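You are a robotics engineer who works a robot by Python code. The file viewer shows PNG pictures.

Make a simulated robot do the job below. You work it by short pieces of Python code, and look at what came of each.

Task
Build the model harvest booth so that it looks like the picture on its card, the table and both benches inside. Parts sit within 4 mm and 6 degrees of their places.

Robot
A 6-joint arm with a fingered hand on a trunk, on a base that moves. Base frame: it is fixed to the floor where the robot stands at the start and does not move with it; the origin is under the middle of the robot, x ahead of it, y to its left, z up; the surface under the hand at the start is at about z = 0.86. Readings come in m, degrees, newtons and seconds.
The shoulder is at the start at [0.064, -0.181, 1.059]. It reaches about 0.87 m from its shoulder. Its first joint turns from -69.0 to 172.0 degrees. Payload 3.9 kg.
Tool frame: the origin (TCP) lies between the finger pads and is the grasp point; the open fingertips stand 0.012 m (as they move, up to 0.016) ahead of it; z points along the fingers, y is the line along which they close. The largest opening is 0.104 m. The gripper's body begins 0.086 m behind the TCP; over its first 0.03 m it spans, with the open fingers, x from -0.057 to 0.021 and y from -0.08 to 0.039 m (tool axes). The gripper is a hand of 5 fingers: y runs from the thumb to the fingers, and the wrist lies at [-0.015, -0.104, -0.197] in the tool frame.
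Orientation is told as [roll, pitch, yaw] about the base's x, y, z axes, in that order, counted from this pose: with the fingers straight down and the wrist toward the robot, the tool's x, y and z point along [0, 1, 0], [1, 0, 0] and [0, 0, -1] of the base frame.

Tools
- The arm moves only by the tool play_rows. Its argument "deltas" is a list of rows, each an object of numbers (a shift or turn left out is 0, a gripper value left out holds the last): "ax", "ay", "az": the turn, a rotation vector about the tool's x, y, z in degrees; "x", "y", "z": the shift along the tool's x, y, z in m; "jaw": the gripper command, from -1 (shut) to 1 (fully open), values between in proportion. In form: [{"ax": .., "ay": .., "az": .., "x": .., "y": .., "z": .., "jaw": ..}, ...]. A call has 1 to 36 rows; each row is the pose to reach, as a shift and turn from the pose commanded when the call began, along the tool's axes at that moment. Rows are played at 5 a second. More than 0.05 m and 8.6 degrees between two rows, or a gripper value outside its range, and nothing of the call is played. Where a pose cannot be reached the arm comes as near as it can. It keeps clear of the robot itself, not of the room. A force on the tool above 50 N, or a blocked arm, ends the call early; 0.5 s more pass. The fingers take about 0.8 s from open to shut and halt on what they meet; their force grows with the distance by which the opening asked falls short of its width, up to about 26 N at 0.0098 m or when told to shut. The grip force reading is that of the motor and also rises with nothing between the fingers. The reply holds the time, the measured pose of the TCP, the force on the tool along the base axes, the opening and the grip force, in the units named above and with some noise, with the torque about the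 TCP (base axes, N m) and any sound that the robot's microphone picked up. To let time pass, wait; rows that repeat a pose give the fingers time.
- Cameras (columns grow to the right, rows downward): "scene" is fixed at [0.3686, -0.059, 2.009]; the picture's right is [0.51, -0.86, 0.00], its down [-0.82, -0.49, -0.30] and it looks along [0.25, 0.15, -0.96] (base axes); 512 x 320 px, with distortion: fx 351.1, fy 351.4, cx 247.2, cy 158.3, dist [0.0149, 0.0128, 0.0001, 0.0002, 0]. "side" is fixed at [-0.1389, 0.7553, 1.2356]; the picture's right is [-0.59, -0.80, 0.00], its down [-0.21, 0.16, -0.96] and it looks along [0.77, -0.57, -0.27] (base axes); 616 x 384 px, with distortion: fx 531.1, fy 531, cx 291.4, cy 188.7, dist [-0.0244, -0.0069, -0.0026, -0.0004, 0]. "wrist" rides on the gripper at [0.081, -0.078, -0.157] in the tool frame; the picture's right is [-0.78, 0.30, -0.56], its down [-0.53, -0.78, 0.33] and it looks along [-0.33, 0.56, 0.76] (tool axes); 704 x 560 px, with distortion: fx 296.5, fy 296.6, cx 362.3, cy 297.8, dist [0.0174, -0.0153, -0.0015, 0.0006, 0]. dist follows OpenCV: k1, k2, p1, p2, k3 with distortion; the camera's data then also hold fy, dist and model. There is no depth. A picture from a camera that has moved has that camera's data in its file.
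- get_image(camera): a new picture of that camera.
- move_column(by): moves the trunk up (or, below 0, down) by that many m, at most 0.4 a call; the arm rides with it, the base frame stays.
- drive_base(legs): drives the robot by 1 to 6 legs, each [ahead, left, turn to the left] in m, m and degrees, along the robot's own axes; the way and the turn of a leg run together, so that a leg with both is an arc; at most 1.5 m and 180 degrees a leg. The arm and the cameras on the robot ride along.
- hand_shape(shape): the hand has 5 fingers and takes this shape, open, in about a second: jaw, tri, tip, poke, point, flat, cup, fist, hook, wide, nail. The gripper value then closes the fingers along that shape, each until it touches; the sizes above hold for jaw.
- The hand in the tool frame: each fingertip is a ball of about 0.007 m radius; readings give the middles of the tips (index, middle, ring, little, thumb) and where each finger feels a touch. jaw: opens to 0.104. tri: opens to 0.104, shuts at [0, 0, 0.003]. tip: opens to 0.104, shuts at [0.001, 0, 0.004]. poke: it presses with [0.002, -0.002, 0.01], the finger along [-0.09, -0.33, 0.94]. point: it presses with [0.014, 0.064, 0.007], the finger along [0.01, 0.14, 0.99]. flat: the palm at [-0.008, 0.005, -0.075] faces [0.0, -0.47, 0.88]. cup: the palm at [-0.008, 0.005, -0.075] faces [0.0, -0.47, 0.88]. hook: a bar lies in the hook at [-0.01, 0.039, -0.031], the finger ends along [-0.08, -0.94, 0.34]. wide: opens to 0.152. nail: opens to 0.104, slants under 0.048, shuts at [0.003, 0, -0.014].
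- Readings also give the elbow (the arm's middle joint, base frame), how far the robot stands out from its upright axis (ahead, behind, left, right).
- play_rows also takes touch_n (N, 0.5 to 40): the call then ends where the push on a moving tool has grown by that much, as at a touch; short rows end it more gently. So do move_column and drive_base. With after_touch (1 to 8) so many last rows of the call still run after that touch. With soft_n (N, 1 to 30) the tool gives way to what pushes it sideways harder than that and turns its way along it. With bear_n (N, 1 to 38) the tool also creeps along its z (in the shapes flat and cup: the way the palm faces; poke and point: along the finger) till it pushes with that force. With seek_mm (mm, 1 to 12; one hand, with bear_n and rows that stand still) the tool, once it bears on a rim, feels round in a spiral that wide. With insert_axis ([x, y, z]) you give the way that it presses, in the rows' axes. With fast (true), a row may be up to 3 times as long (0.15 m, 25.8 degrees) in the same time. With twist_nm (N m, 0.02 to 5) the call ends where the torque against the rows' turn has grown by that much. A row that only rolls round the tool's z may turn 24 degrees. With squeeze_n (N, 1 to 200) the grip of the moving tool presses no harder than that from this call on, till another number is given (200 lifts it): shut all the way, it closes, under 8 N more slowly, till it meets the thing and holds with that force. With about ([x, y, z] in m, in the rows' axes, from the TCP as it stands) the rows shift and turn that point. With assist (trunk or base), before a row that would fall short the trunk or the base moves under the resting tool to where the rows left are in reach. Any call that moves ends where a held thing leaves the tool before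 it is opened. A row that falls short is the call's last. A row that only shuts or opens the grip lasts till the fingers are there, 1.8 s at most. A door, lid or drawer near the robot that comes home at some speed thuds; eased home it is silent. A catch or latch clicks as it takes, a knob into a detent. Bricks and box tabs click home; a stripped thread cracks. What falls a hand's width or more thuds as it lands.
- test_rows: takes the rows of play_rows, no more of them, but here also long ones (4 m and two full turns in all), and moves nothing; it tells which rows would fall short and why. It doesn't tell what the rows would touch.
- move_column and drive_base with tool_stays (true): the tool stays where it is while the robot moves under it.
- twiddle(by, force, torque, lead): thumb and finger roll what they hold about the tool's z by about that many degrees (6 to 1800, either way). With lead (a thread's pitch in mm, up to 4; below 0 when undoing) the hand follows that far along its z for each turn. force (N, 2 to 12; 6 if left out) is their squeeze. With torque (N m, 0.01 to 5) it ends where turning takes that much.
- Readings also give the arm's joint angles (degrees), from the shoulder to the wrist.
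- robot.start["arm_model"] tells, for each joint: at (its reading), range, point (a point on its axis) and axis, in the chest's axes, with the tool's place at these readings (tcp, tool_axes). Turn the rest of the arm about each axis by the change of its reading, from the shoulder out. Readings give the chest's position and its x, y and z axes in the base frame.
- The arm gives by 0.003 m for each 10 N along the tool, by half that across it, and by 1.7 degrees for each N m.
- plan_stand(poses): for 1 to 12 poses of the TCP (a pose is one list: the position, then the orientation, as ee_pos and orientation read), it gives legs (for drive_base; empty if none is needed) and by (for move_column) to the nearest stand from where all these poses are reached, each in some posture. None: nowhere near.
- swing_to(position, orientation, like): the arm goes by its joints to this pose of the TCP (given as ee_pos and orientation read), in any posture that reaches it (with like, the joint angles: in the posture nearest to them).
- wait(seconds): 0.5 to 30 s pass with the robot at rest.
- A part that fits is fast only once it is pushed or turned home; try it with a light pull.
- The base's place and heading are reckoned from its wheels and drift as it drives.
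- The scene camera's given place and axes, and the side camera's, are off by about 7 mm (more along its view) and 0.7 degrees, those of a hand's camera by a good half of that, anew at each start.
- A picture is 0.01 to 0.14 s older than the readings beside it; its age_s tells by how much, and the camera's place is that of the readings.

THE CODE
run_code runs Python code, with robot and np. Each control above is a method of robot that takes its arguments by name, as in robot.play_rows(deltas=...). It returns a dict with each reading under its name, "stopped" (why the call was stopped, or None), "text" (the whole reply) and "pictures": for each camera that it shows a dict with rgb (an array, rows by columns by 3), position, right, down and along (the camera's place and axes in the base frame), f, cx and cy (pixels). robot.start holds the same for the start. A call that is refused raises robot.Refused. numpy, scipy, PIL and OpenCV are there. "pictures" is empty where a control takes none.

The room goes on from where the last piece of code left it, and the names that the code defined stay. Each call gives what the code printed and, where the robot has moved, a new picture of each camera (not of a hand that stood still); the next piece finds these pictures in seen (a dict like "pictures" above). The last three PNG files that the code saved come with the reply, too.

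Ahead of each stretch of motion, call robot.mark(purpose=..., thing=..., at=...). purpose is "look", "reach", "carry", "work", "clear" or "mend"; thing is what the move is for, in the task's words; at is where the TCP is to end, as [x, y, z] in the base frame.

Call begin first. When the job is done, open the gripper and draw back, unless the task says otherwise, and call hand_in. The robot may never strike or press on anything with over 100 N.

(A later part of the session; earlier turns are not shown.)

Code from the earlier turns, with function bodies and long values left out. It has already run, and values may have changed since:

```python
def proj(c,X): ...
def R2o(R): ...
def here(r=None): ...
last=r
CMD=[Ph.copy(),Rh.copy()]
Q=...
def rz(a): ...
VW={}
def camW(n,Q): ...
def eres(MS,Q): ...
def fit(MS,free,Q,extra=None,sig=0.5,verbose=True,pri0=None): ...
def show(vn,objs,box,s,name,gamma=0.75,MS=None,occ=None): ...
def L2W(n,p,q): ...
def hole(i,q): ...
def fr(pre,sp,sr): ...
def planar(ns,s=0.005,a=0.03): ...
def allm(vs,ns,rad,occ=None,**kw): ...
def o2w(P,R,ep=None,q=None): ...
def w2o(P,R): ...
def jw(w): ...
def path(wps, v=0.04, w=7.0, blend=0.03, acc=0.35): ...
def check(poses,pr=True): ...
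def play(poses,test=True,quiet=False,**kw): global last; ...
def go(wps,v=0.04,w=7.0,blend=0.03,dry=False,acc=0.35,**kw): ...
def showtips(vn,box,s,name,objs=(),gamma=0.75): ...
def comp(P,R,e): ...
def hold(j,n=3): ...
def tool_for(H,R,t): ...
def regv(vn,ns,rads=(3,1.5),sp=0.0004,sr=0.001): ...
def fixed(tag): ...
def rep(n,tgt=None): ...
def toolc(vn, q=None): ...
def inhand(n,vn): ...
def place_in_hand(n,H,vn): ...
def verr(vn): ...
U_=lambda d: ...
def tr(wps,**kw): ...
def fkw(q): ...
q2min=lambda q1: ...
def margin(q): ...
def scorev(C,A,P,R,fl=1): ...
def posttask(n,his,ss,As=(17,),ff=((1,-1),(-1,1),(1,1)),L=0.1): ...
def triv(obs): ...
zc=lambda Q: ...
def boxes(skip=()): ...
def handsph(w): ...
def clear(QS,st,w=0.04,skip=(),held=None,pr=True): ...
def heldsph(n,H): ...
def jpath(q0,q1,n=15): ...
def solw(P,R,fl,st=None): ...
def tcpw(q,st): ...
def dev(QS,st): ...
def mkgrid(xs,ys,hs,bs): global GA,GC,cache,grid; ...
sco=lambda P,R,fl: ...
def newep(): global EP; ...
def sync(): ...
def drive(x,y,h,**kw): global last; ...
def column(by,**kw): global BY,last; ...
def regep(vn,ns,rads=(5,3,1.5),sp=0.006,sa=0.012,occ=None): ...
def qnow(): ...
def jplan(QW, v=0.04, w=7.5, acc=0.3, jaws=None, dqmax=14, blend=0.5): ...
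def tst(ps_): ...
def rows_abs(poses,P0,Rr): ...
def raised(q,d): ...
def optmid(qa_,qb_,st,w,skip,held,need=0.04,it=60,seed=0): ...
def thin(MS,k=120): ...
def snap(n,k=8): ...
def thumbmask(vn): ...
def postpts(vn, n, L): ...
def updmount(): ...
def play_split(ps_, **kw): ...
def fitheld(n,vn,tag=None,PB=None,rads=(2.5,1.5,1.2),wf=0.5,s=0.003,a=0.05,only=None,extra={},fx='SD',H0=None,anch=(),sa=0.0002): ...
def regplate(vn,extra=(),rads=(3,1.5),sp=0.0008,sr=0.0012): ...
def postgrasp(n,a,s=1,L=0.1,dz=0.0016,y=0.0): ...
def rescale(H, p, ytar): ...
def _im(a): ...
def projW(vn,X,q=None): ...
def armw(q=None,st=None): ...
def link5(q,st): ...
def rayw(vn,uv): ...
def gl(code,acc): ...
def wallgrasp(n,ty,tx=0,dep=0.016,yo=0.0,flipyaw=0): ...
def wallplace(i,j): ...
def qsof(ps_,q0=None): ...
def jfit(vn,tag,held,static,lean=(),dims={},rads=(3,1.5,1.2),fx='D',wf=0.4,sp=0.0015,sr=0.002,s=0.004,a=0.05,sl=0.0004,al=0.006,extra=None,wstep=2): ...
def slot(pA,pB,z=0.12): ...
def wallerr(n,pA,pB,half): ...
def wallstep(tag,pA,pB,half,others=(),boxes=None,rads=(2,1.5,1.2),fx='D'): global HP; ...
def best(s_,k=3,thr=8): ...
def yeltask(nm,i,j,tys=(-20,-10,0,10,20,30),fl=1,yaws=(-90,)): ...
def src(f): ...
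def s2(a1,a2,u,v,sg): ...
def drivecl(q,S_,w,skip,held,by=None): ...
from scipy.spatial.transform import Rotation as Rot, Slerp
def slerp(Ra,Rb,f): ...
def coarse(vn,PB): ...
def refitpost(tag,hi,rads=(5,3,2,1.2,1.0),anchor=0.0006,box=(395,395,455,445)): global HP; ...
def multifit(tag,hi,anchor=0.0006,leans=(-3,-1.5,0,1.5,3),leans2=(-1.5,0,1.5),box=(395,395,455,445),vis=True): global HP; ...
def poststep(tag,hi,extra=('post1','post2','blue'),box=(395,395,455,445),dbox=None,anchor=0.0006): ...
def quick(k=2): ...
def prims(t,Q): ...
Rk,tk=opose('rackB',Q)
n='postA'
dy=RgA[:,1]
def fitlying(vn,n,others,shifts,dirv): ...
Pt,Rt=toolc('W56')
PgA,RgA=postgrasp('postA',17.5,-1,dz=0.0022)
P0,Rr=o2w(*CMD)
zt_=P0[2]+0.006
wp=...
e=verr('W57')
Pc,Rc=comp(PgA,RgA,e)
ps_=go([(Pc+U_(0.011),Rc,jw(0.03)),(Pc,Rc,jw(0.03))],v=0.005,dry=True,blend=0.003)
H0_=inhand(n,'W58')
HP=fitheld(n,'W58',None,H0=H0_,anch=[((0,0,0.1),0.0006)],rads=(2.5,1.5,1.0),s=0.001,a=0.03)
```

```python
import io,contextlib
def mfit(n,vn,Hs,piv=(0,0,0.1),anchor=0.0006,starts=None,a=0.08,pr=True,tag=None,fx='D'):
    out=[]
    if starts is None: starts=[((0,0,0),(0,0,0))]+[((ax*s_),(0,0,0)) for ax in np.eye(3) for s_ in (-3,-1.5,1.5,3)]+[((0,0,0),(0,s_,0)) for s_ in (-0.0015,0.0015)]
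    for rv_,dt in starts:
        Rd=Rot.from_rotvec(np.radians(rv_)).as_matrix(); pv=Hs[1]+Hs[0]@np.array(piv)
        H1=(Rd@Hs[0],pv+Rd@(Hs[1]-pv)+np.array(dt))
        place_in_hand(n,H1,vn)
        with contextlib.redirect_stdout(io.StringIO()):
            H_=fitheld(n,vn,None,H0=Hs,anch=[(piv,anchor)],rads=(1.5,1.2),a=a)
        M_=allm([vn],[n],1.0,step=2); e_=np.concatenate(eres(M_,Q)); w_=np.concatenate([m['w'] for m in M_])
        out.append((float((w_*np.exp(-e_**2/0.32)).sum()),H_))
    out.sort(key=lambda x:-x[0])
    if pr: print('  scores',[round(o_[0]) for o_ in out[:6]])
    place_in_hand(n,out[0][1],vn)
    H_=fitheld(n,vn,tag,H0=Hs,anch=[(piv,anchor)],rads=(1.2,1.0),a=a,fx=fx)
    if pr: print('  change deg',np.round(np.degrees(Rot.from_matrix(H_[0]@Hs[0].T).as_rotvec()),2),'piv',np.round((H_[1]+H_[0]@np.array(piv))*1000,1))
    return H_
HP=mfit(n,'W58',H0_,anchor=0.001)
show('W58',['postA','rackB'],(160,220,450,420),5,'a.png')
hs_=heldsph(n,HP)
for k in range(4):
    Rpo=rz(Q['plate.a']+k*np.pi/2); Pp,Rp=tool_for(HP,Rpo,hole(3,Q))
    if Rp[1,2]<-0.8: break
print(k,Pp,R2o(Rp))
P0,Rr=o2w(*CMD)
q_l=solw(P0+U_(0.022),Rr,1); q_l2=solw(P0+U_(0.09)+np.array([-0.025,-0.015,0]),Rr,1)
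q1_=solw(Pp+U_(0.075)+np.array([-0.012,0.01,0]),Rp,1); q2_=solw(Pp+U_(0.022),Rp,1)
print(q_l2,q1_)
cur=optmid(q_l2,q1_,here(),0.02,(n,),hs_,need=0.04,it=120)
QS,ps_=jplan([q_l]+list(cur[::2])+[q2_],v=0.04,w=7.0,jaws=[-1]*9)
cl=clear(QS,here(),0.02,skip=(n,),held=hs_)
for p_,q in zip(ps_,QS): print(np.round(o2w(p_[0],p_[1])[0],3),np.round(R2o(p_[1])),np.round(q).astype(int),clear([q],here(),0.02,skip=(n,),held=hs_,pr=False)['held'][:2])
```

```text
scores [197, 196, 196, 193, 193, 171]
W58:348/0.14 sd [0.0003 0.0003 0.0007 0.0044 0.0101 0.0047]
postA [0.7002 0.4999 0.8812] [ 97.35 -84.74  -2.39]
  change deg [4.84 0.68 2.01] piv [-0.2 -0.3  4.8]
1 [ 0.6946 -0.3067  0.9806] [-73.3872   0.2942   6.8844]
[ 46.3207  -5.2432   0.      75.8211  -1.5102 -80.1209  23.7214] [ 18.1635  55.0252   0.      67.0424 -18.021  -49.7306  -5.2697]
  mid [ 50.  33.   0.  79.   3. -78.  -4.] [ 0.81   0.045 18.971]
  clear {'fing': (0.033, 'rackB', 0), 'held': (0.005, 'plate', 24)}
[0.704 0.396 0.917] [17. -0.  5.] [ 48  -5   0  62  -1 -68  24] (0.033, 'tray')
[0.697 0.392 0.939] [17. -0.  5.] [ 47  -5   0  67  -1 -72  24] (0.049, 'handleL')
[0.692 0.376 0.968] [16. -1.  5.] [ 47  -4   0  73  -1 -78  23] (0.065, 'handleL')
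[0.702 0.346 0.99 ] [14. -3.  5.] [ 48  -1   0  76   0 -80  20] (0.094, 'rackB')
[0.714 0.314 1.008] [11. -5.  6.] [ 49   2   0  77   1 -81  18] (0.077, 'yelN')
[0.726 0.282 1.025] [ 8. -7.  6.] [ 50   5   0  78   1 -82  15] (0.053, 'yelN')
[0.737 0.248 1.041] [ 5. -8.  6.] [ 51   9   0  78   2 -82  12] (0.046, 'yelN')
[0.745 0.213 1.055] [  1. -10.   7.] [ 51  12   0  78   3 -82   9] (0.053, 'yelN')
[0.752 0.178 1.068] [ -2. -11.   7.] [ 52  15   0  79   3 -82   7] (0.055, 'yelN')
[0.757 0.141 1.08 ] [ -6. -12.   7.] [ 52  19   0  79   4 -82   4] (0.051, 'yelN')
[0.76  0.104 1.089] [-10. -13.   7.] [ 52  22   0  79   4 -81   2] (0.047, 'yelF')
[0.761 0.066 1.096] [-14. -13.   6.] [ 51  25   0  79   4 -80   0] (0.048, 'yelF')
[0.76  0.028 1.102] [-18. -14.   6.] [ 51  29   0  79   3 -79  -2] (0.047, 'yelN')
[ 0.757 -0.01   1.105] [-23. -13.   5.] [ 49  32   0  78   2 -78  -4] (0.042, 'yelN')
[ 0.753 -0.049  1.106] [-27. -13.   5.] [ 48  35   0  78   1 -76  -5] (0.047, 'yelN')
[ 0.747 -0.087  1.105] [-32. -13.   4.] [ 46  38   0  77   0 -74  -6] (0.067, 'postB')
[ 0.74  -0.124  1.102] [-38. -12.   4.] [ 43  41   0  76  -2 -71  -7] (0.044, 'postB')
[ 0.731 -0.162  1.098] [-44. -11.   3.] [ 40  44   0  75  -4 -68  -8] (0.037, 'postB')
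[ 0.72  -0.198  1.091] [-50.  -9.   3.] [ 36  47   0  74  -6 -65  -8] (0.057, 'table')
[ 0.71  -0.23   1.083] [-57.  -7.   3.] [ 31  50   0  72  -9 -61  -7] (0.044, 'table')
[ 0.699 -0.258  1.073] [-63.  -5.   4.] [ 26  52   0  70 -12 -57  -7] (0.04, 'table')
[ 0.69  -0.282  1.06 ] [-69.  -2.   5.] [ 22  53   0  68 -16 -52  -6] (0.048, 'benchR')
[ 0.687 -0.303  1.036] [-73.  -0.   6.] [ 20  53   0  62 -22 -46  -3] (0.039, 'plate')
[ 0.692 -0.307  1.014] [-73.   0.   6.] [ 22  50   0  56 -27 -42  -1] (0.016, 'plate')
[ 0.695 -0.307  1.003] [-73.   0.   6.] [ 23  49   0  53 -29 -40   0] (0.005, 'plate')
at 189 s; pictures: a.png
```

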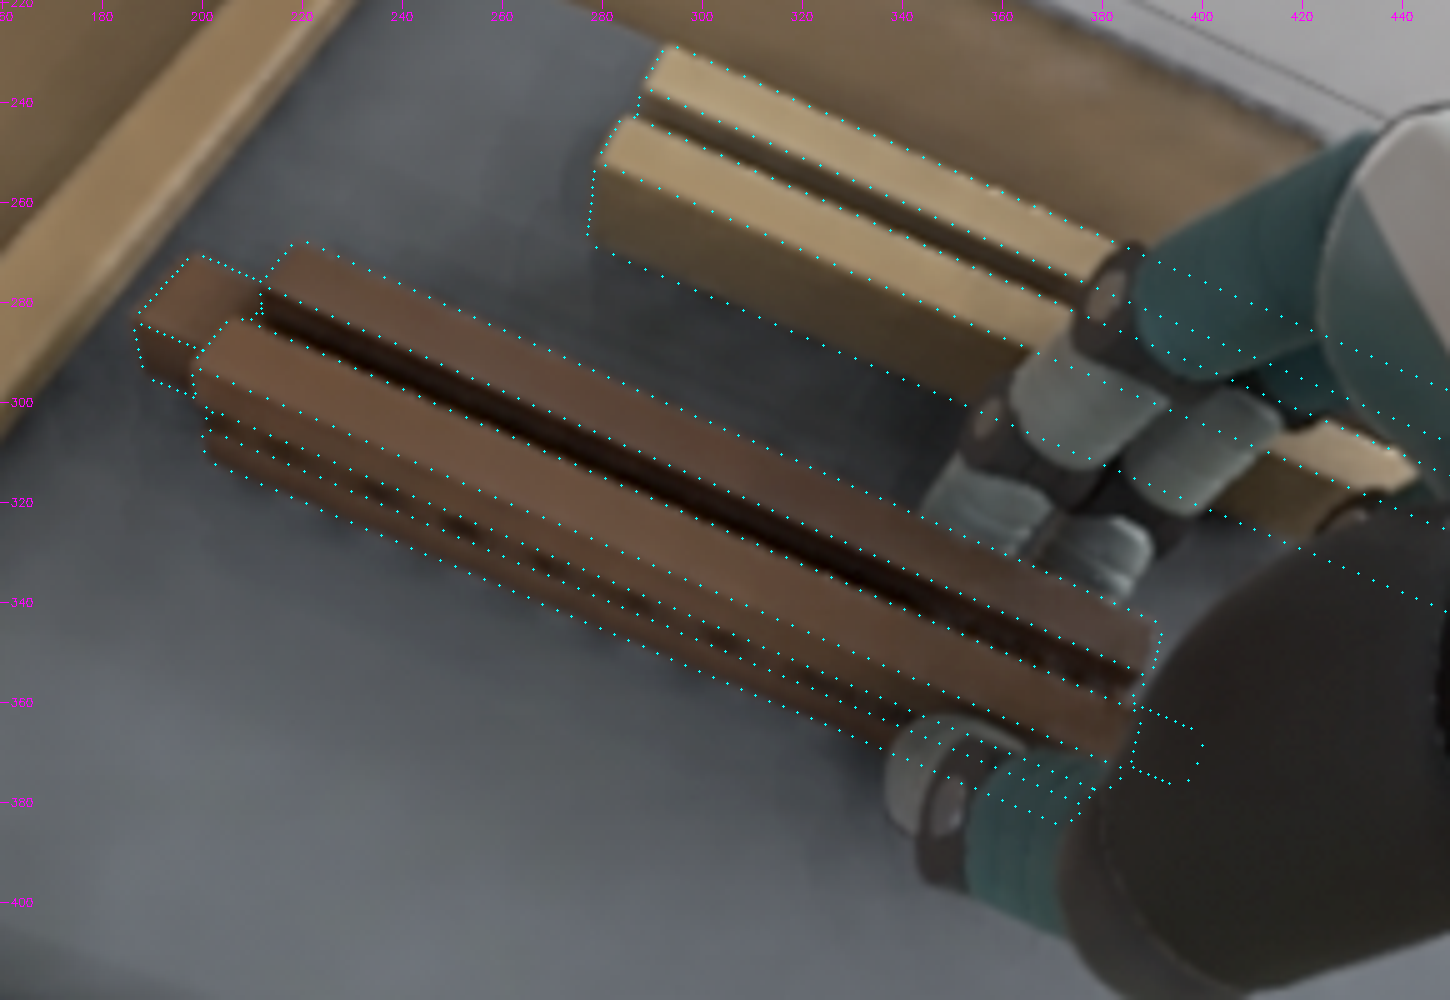

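```python
pl_=path([(*w2o(P0+U_(0.025),Rr),-1)],v=0.008)[:-1]
allp=list(pl_)+list(ps_)
check(allp); tst(allp)
robot.mark(purpose="carry",thing="post",at=[float(v) for v in w2o(Pp,Rp)[0]])
r=play_split(allp)
snap('W59'); fixed('59'); place_in_hand(n,HP,'W59'); thumbmask('W59')
show('W59',[n,'plate','post1','post2','blue','postB','benchR','table'],(0,0,704,560),2,'a.png')
show('D59',[n,'plate'],(380,110,470,210),10,'b.png')
```

```text
rows 30 margin 11 slack 0.043 elbow z 1.035 max dq 6 err 0.0000 end q [ 23.  49.   0.  53. -29. -40.  -0.]
30 every row is in reach
{'stopped': None, 'clock': 195.3, 'ee_pos': [0.6961, -0.3127, 1.0016], 'orientation': [-73.4, 0.1, 6.3], 'ft_force': [0.6, 0.4, 0.2], 'torque': [0.03, 0.01, -0.04], 'gripper_width': 0.0175, 'grasp_force': 10.8}
fingertips: [[0.0081, 0.0163, 0.0034], [-0.0084, 0.015, 0.0039], [-0.0257, -0.0035, -0.0655], [-0.037, -0.0063, -0.0697], [-0.0004, -0.0162, 0.0035]]
touch: [[0.0083, 0.0105, 0.003], [-0.0075, 0.0113, 0.0041], -, -, [-0.0008, -0.0114, 0.0021]]
joints allow a turn about the tool's z of: [60.0, -60.0]
at 195 s; pictures: scene, wrist, side, a.png, b.png
```

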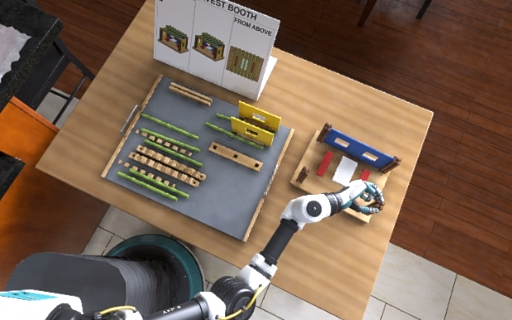

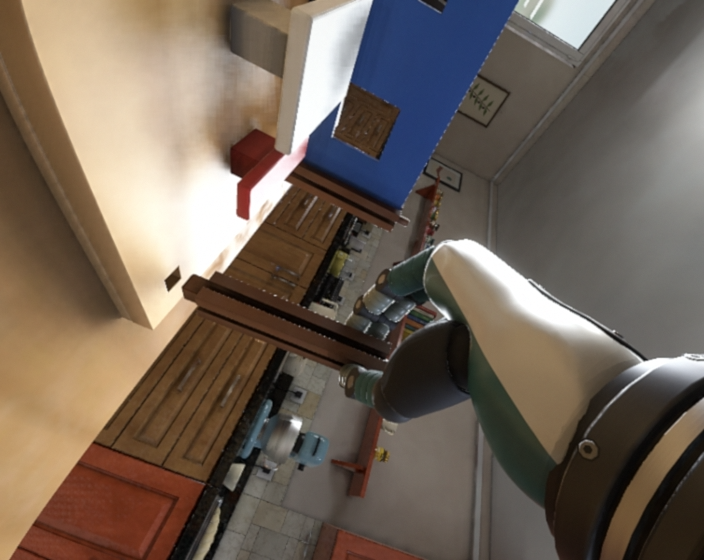

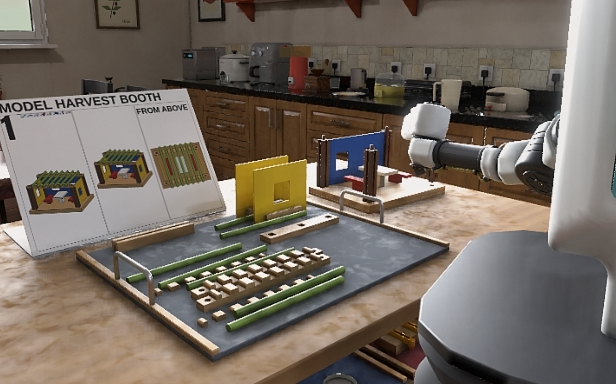

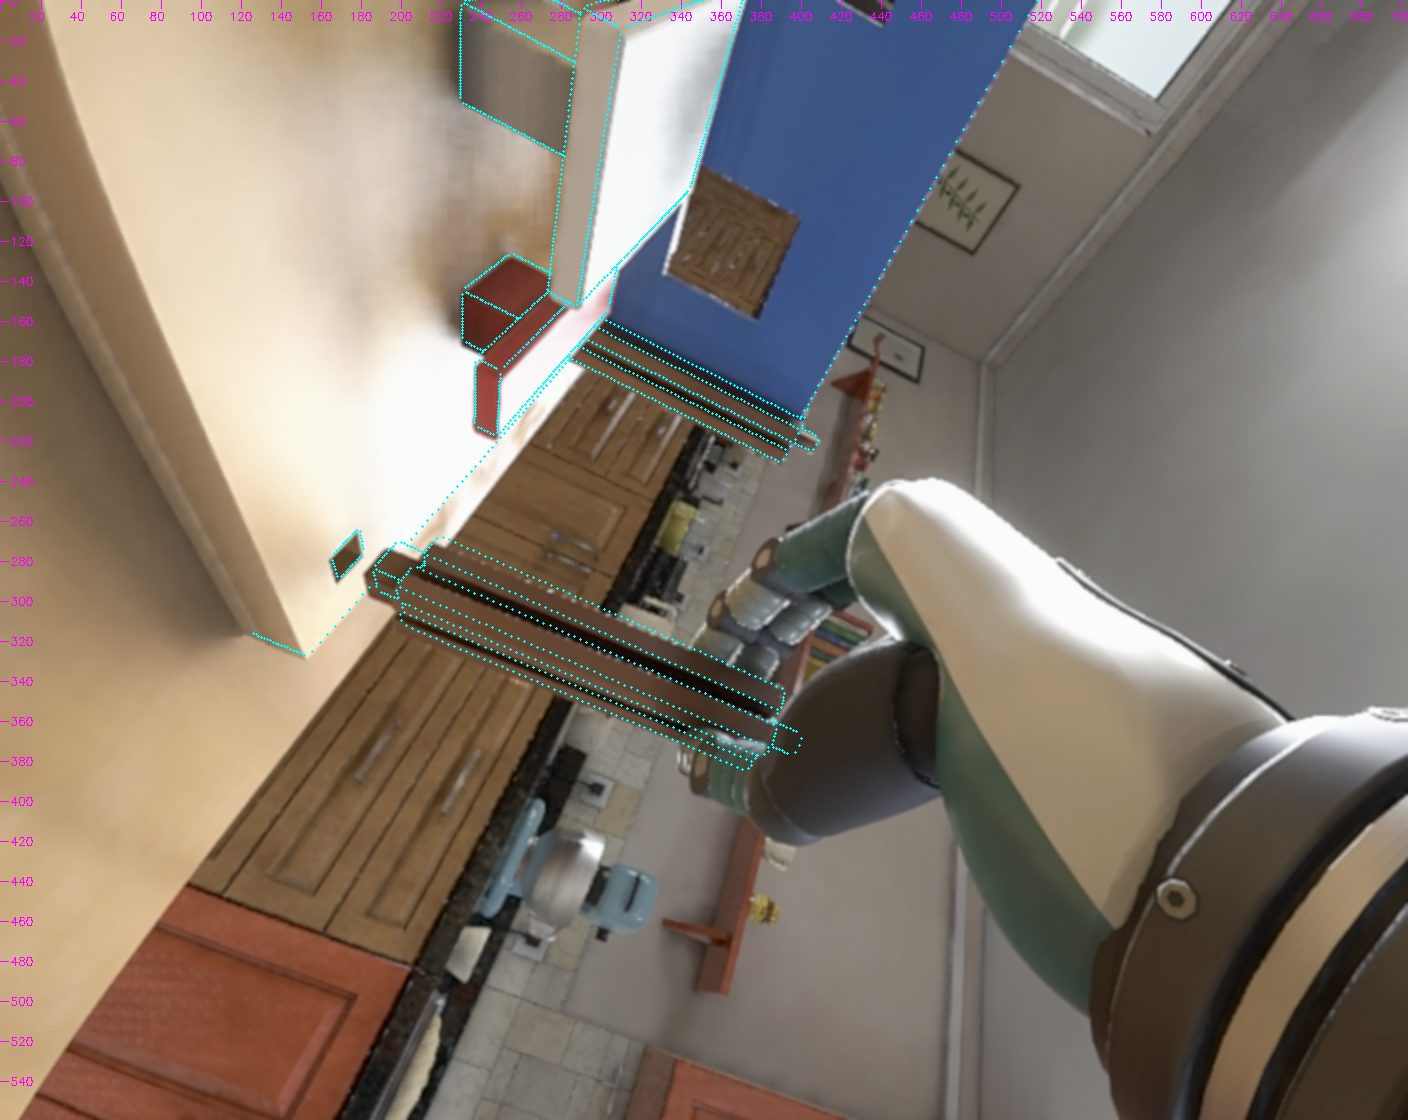

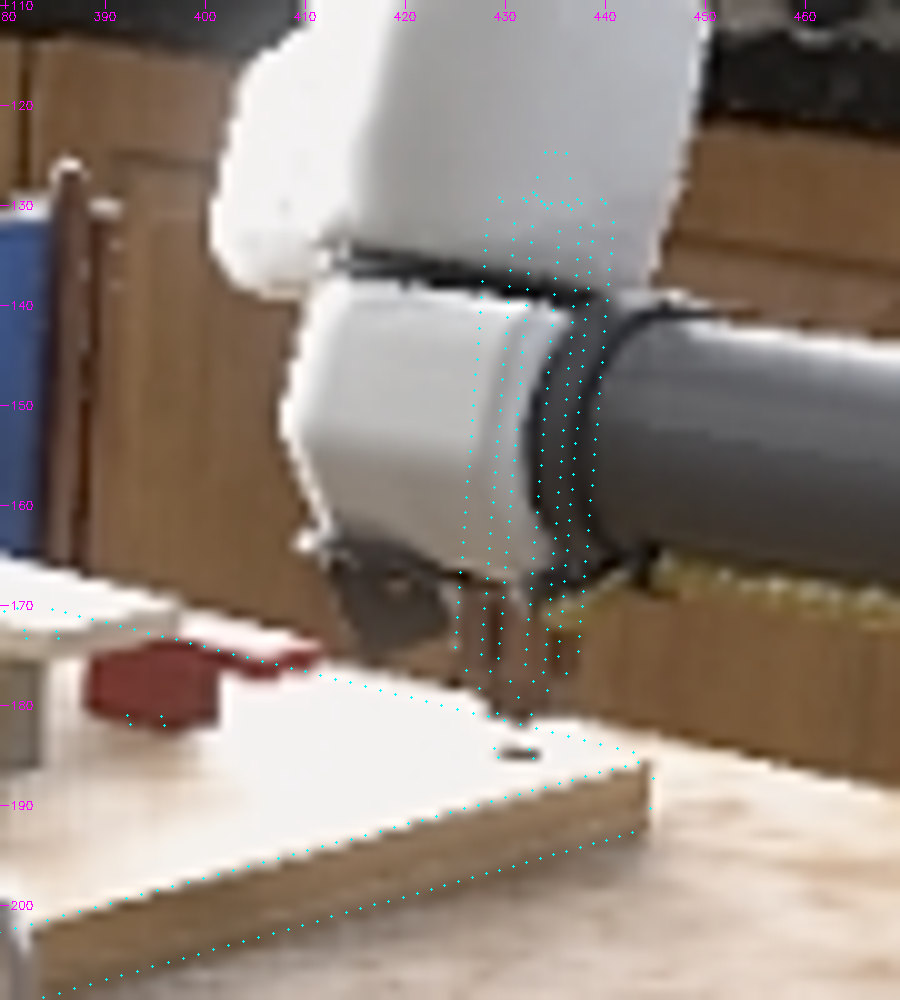

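```python
def postA_step(tag,snapit=True):
    global HP
    vn='W'+tag
    if snapit: snap(vn); fixed(tag)
    place_in_hand(n,HP,vn); thumbmask(vn)
    for rad in (3,1.5,1.2):
        M_=allm([vn],['plate','post2','benchR','table'],rad,step=2)+allm([vn],['blue'],min(rad,2),step=4)
        for m in M_:
            if m['o']!='plate': m['w']=m['w']*0.5
        sd=fit(M_,fr(vn+':',0.002,0.003),Q,verbose=False)
    print('reg',np.round([Q['%s:%d'%(vn,i)] for i in range(6)],4),'  '.join('%s:%d/%.2f'%(m['o'],len(m['w']),np.median(np.abs(e_))) for m,e_ in zip(M_,eres(M_,Q))))
    HP=mfit(n,vn,HP,anchor=0.0007)
    print('tenon-hole',np.round((L2W(n,(0,0,-0.0106),Q)-hole(3,Q))*1000,2))
    show(vn,[n,'plate'],(145,245,245,335),11,'a.png')
    show(vn,[n],(170,250,420,400),5,'b.png')
    show('D'+tag,[n,'plate'],(415,160,450,200),22,'c.png')
postA_step('59',False)
```

```text
reg [ 0.0013 -0.0002 -0.0011 -0.0034  0.0009  0.0027] plate:67/0.11  post2:265/0.26  benchR:136/0.41  table:203/0.18  blue:28/0.35
  scores [165, 164, 152, 145, 102, 88]
W59:322/0.27 sd [0.0004 0.0007 0.0003 0.0051 0.009  0.0053]
postA [ 0.6955 -0.3125  0.9002] [ 1.42  0.63 91.8 ]
  change deg [ 0.6  -0.17 -1.45] piv [ 0.3 -0.2  5.7]
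tenon-hole [ 0.38 -1.32 10.09]
at 195 s; pictures: a.png, b.png, c.png
```

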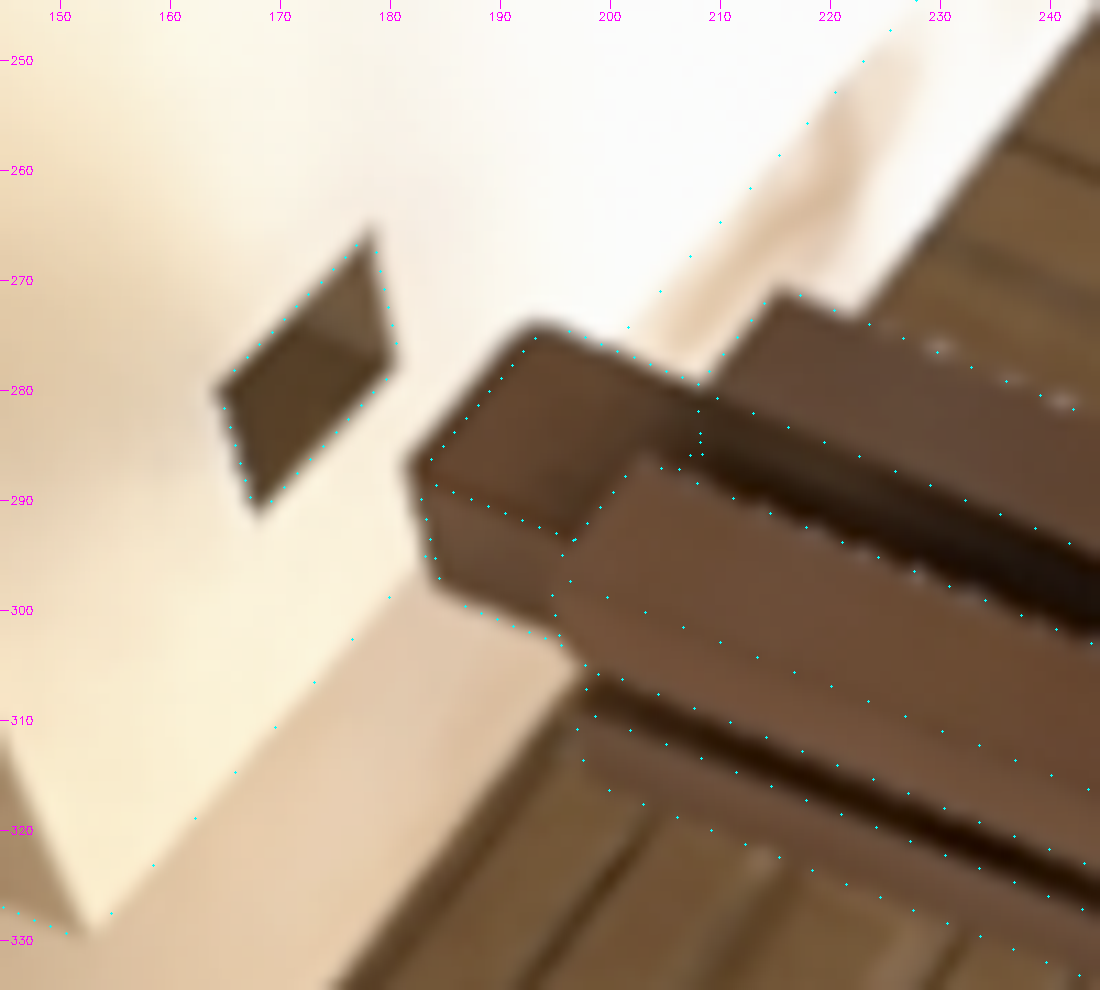

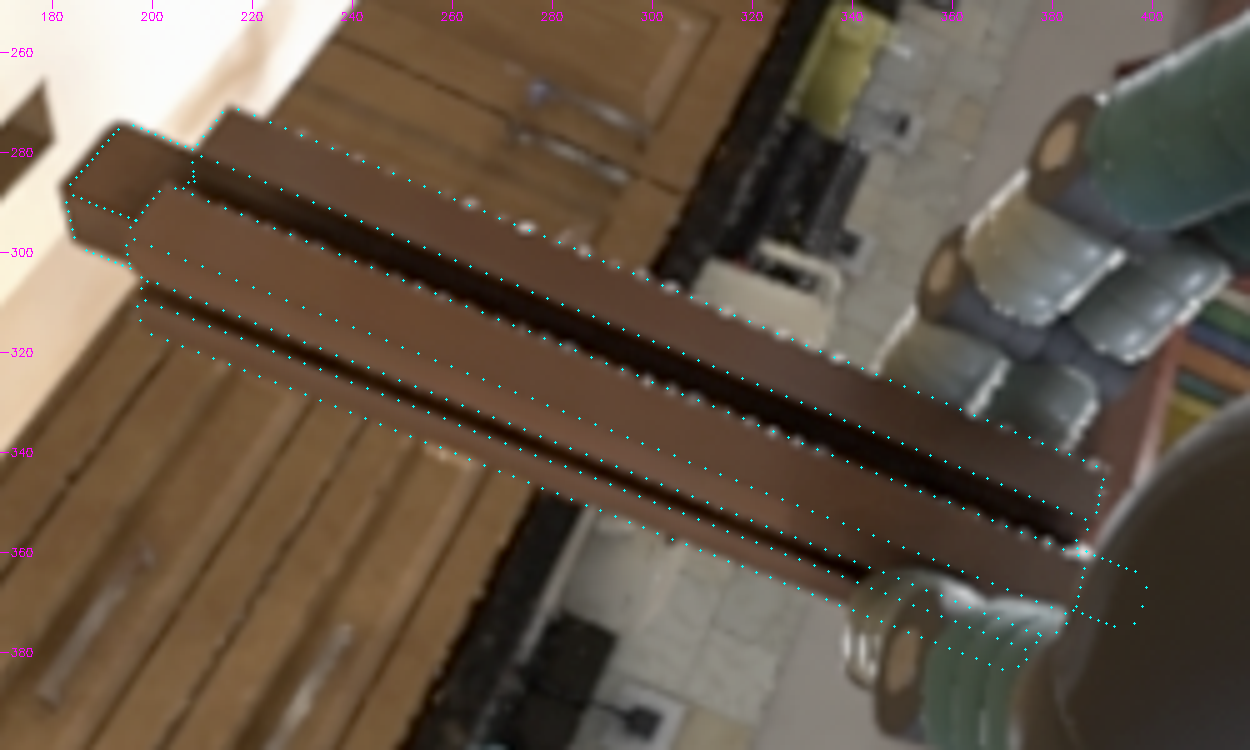

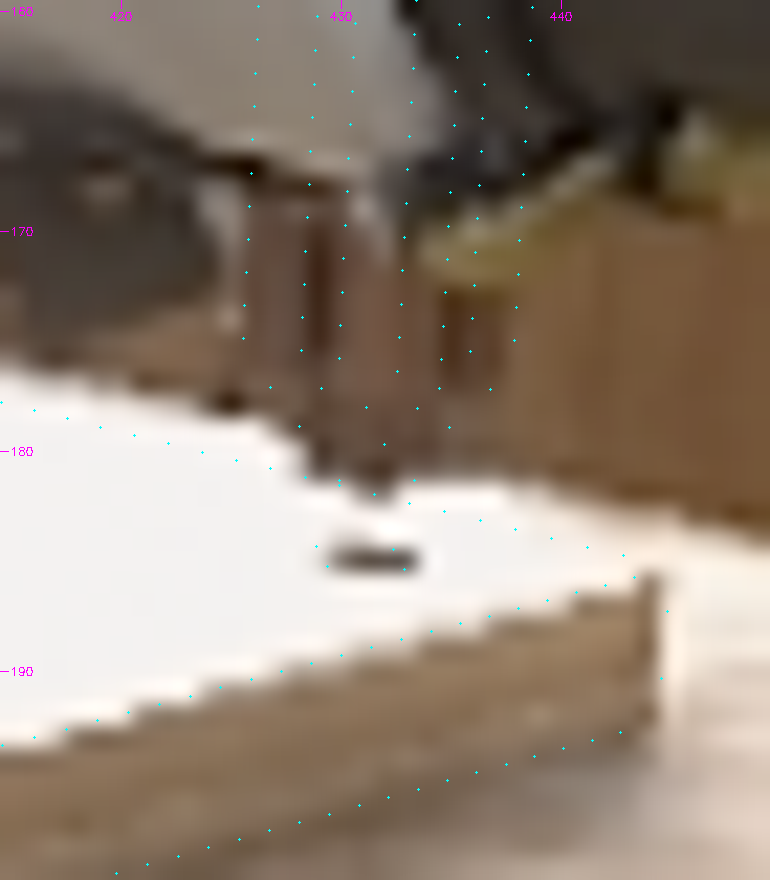

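```python
e=verr('W59'); print(e[0])
Pc,Rc=comp(*tool_for(HP,Rpo,hole(3,Q)+U_(0.0133)),e)
r=go([(Pc,Rc,-1)],v=0.004,w=0.8)
postA_step('60')
```

```text
[ 0.0029  0.0007 -0.0007]
rows 4 margin 52 slack 0.045 elbow z 1.053 max dq 2 err 0.0000 end q [ 21.  50.   0.  54. -30. -40.   4.]
{'stopped': None, 'clock': 196.5, 'ee_pos': [0.6926, -0.3141, 0.9959], 'orientation': [-73.0, -0.8, 6.3], 'ft_force': [0.5, 0.2, 0.5], 'torque': [0.04, 0.03, -0.01], 'gripper_width': 0.0161, 'grasp_force': 11.0}
fingertips: [[0.0095, 0.0156, 0.004], [-0.0082, 0.0152, 0.0042], [-0.0257, -0.0035, -0.0655], [-0.037, -0.0063, -0.0697], [-0.0004, -0.0162, 0.0035]]
touch: [[0.0093, 0.0103, 0.0039], [-0.0087, 0.0109, 0.0056], -, -, [-0.0001, -0.0111, 0.0023]]
joints allow a turn about the tool's z of: [60.0, -60.0]
reg [ 0.0015  0.0003  0.0003 -0.002   0.0023  0.0023] plate:47/0.10  post2:249/0.23  benchR:134/0.39  table:217/0.21  blue:26/0.26
  scores [166, 166, 165, 165, 165, 162]
W60:321/0.28 sd [0.0004 0.0006 0.0002 0.0052 0.0082 0.0049]
postA [ 0.6927 -0.311   0.8922] [ 1.26 -0.94 91.29]
  change deg [ 0.74  0.88 -0.39] piv [ 0.4 -0.1  6.3]
tenon-hole [-2.46  0.54  2.13]
at 196 s; pictures: scene, wrist, side, a.png, b.png, c.png
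```

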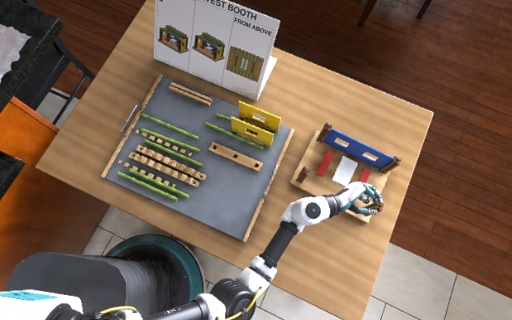

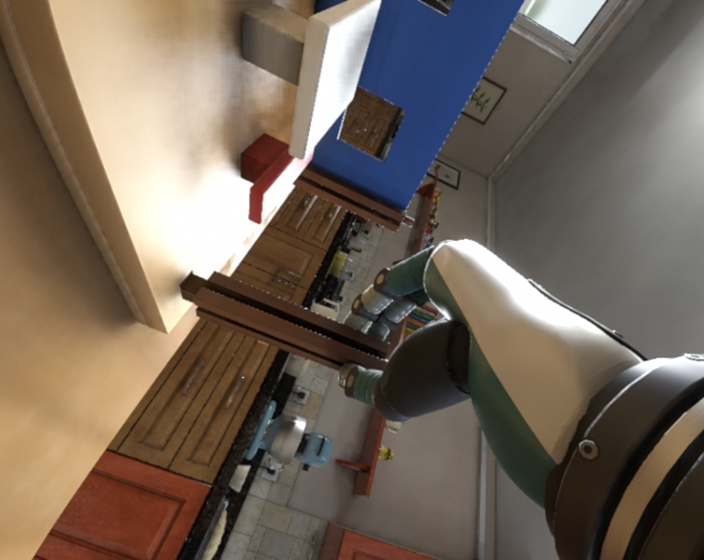

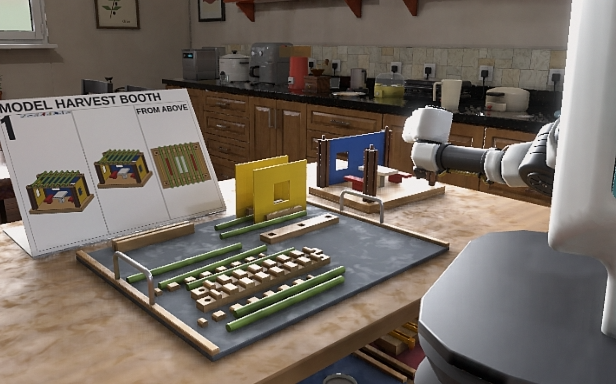

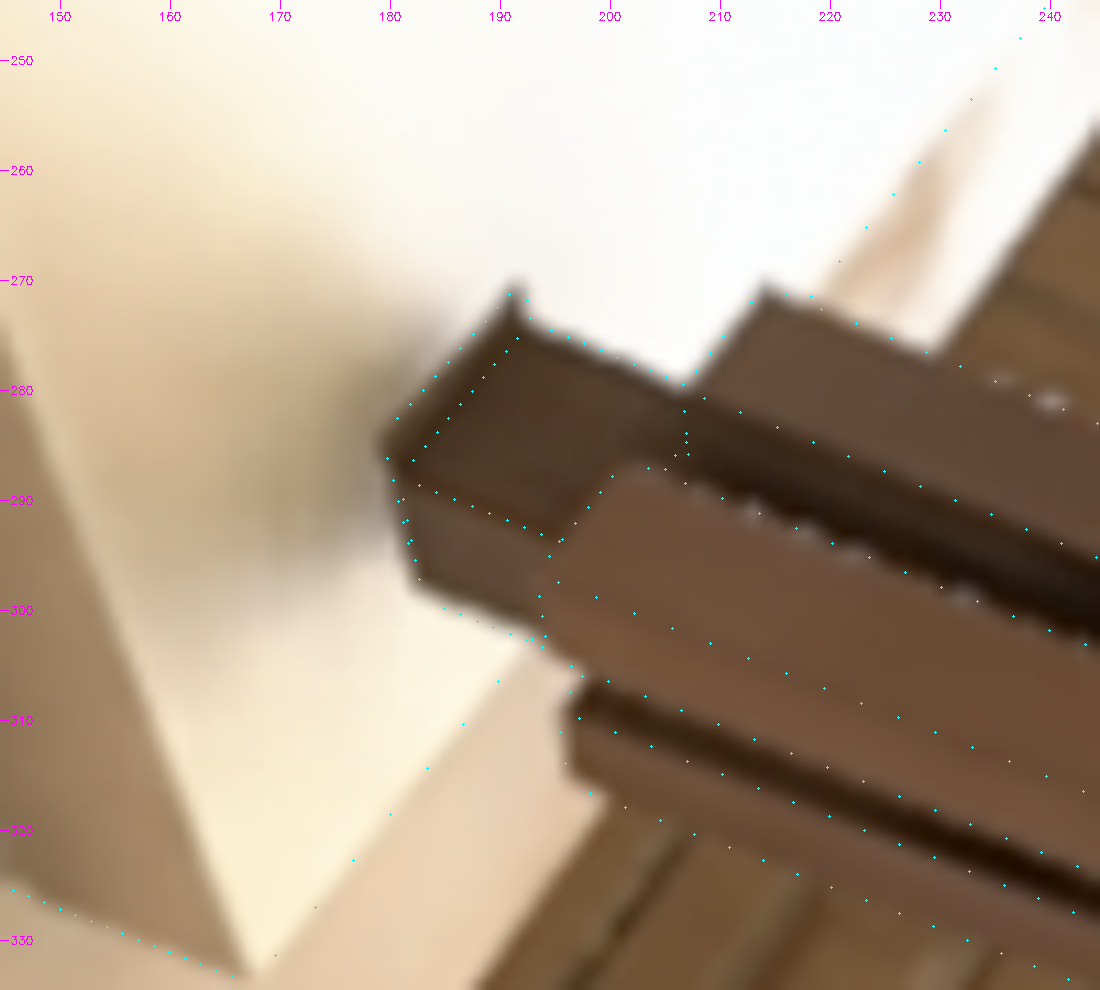

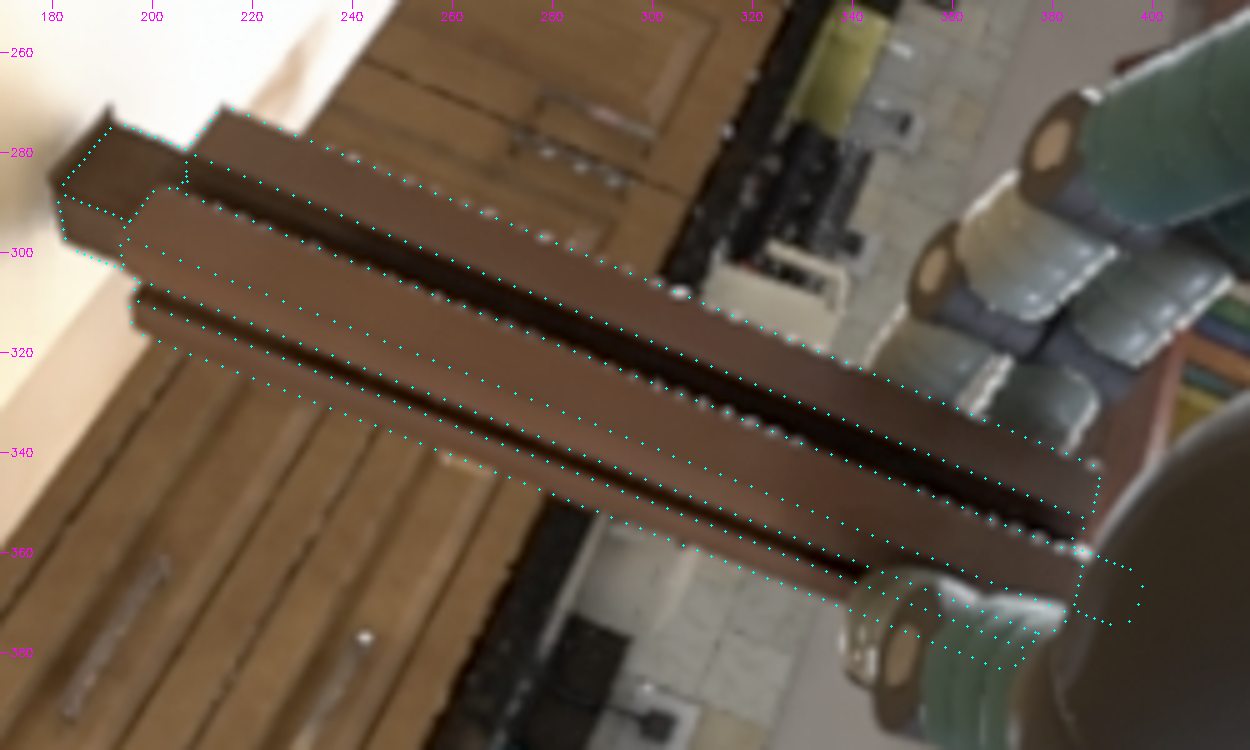

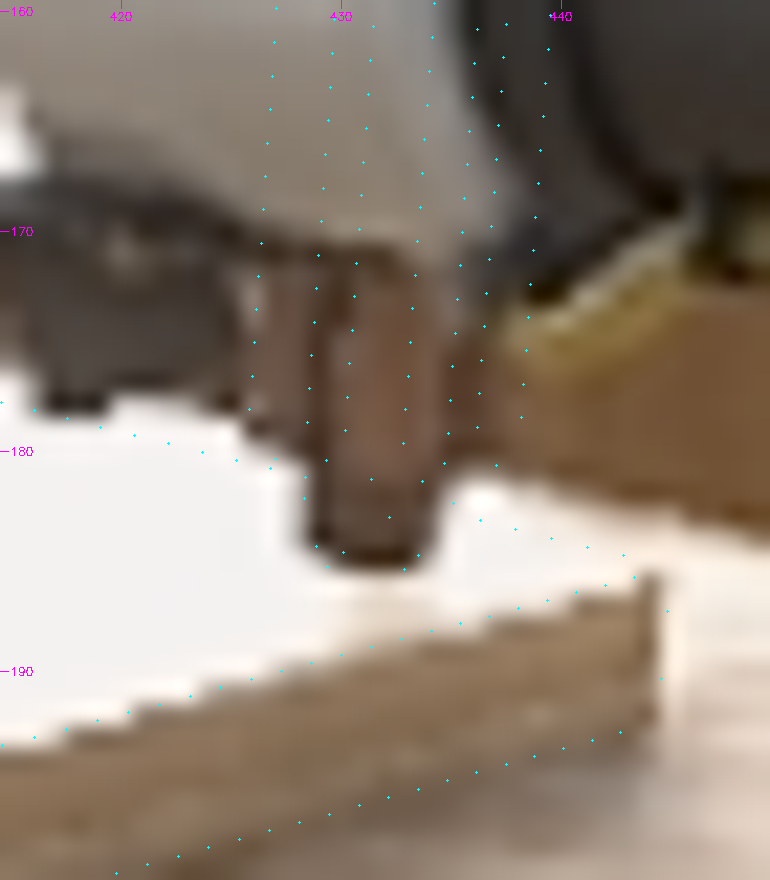

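```python
ten=lambda H:np.round((H[1]+H[0]@np.array([0,0,-0.0106]))*1000,2)
print('lying',ten(H0_),'now',ten(HP))
cW=camW('W60',Q); tw=L2W(n,(0,0,-0.0106),Q); rd=tw-np.array(cW['position']); print(rd,np.linalg.norm(rd))
def prof(vn,y0,y1,x0,x1):
    im=np.asarray(VW[vn]['c']['rgb'],float).mean(2); p=im[y0:y1+1,x0:x1+1].mean(0); return p
np.set_printoptions(linewidth=200)
for vn,y0,y1 in (('D60',182,183),('D59',185,185),('D59',184,184),('D45',185,185)):
    p=prof(vn,y0,y1,426,437); w_=np.maximum(p.max()-p,0); print(vn,np.round(p),(w_*np.arange(426,438)).sum()/w_.sum())
cD=camW('D60',Q)
print(proj(cD,np.array([hole(3,Q),tw,L2W(n,(0,0,-0.006),Q),hole(3,Q)+U_(0.0065)])))
```

```text
lying [105.61  -0.6   39.09] now [106.74  -3.62  36.56]
[ 0.0987 -0.1686 -0.0798] 0.2110225289246127
D60 [239. 243. 166.  40.  50.  48.  46.  48.  59. 174. 242. 241.] 431.44896161107624
D59 [238. 238. 239. 207. 106.  61.  61.  77. 233. 239. 238. 238.] 431.46478198370875
D59 [238. 238. 239. 236. 193. 189. 236. 236. 240. 239. 238. 238.] 430.7108108108108
D45 [27. 32. 37. 35. 36. 33. 30. 30. 34. 37. 42. 42.] 430.2080291970803
[[430.896  184.8616]
 [431.5928 184.2893]
 [431.7171 182.5321]
 [431.0898 182.4005]]
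at 196 s; pictures: none, as the robot has not moved
```

```python
e=verr('W60'); print(e[0])
Pc,Rc=comp(*tool_for(HP,Rpo,hole(3,Q)+U_(0.0128)),e)
r=go([(Pc,Rc,-1)],v=0.003,w=0.8)
postA_step('61'); print(ten(HP))
p=prof('D61',182,183,426,437); w_=np.maximum(p.max()-p,0); print((w_*np.arange(426,438)).sum()/w_.sum(), proj(cD,np.array([L2W(n,(0,0,-0.006),Q)])))
```

```text
[ 0.0027  0.     -0.0009]
rows 4 margin 52 slack 0.045 elbow z 1.052 max dq 2 err 0.0000 end q [ 20.  50.   0.  54. -33. -39.   7.]
{'stopped': None, 'clock': 197.6, 'ee_pos': [0.6923, -0.3122, 0.9948], 'orientation': [-73.8, -2.4, 7.0], 'ft_force': [0.0, 0.7, -0.7], 'torque': [-0.01, 0.0, 0.01], 'gripper_width': 0.0162, 'grasp_force': 11.4}
fingertips: [[0.0095, 0.0156, 0.004], [-0.0099, 0.0145, 0.0035], [-0.0257, -0.0035, -0.0655], [-0.037, -0.0063, -0.0697], [0.001, -0.0154, 0.0032]]
touch: [[0.0095, 0.0117, 0.004], [-0.0088, 0.0114, 0.0051], -, -, [-0.0007, -0.0106, 0.002]]
joints allow a turn about the tool's z of: [60.0, -70.0]
reg [ 0.0016  0.0004 -0.0002 -0.0024  0.0028  0.0028] plate:46/0.16  post2:252/0.26  benchR:134/0.45  table:242/0.24  blue:48/0.56
  scores [178, 174, 171, 160, 69, 61]
W61:321/0.21 sd [0.0004 0.0006 0.0002 0.005  0.0076 0.0047]
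postA [ 0.6992 -0.3105  0.8916] [-2.56 -0.02 91.  ]
  change deg [ 0.28 -0.42  2.29] piv [0.7 0.  6.4]
tenon-hole [4.75 0.86 1.5 ]
[106.89   0.56  37.42]
429.4090177133655 [[429.4403 182.2334]]
at 198 s; pictures: scene, wrist, side, a.png, b.png, c.png
```

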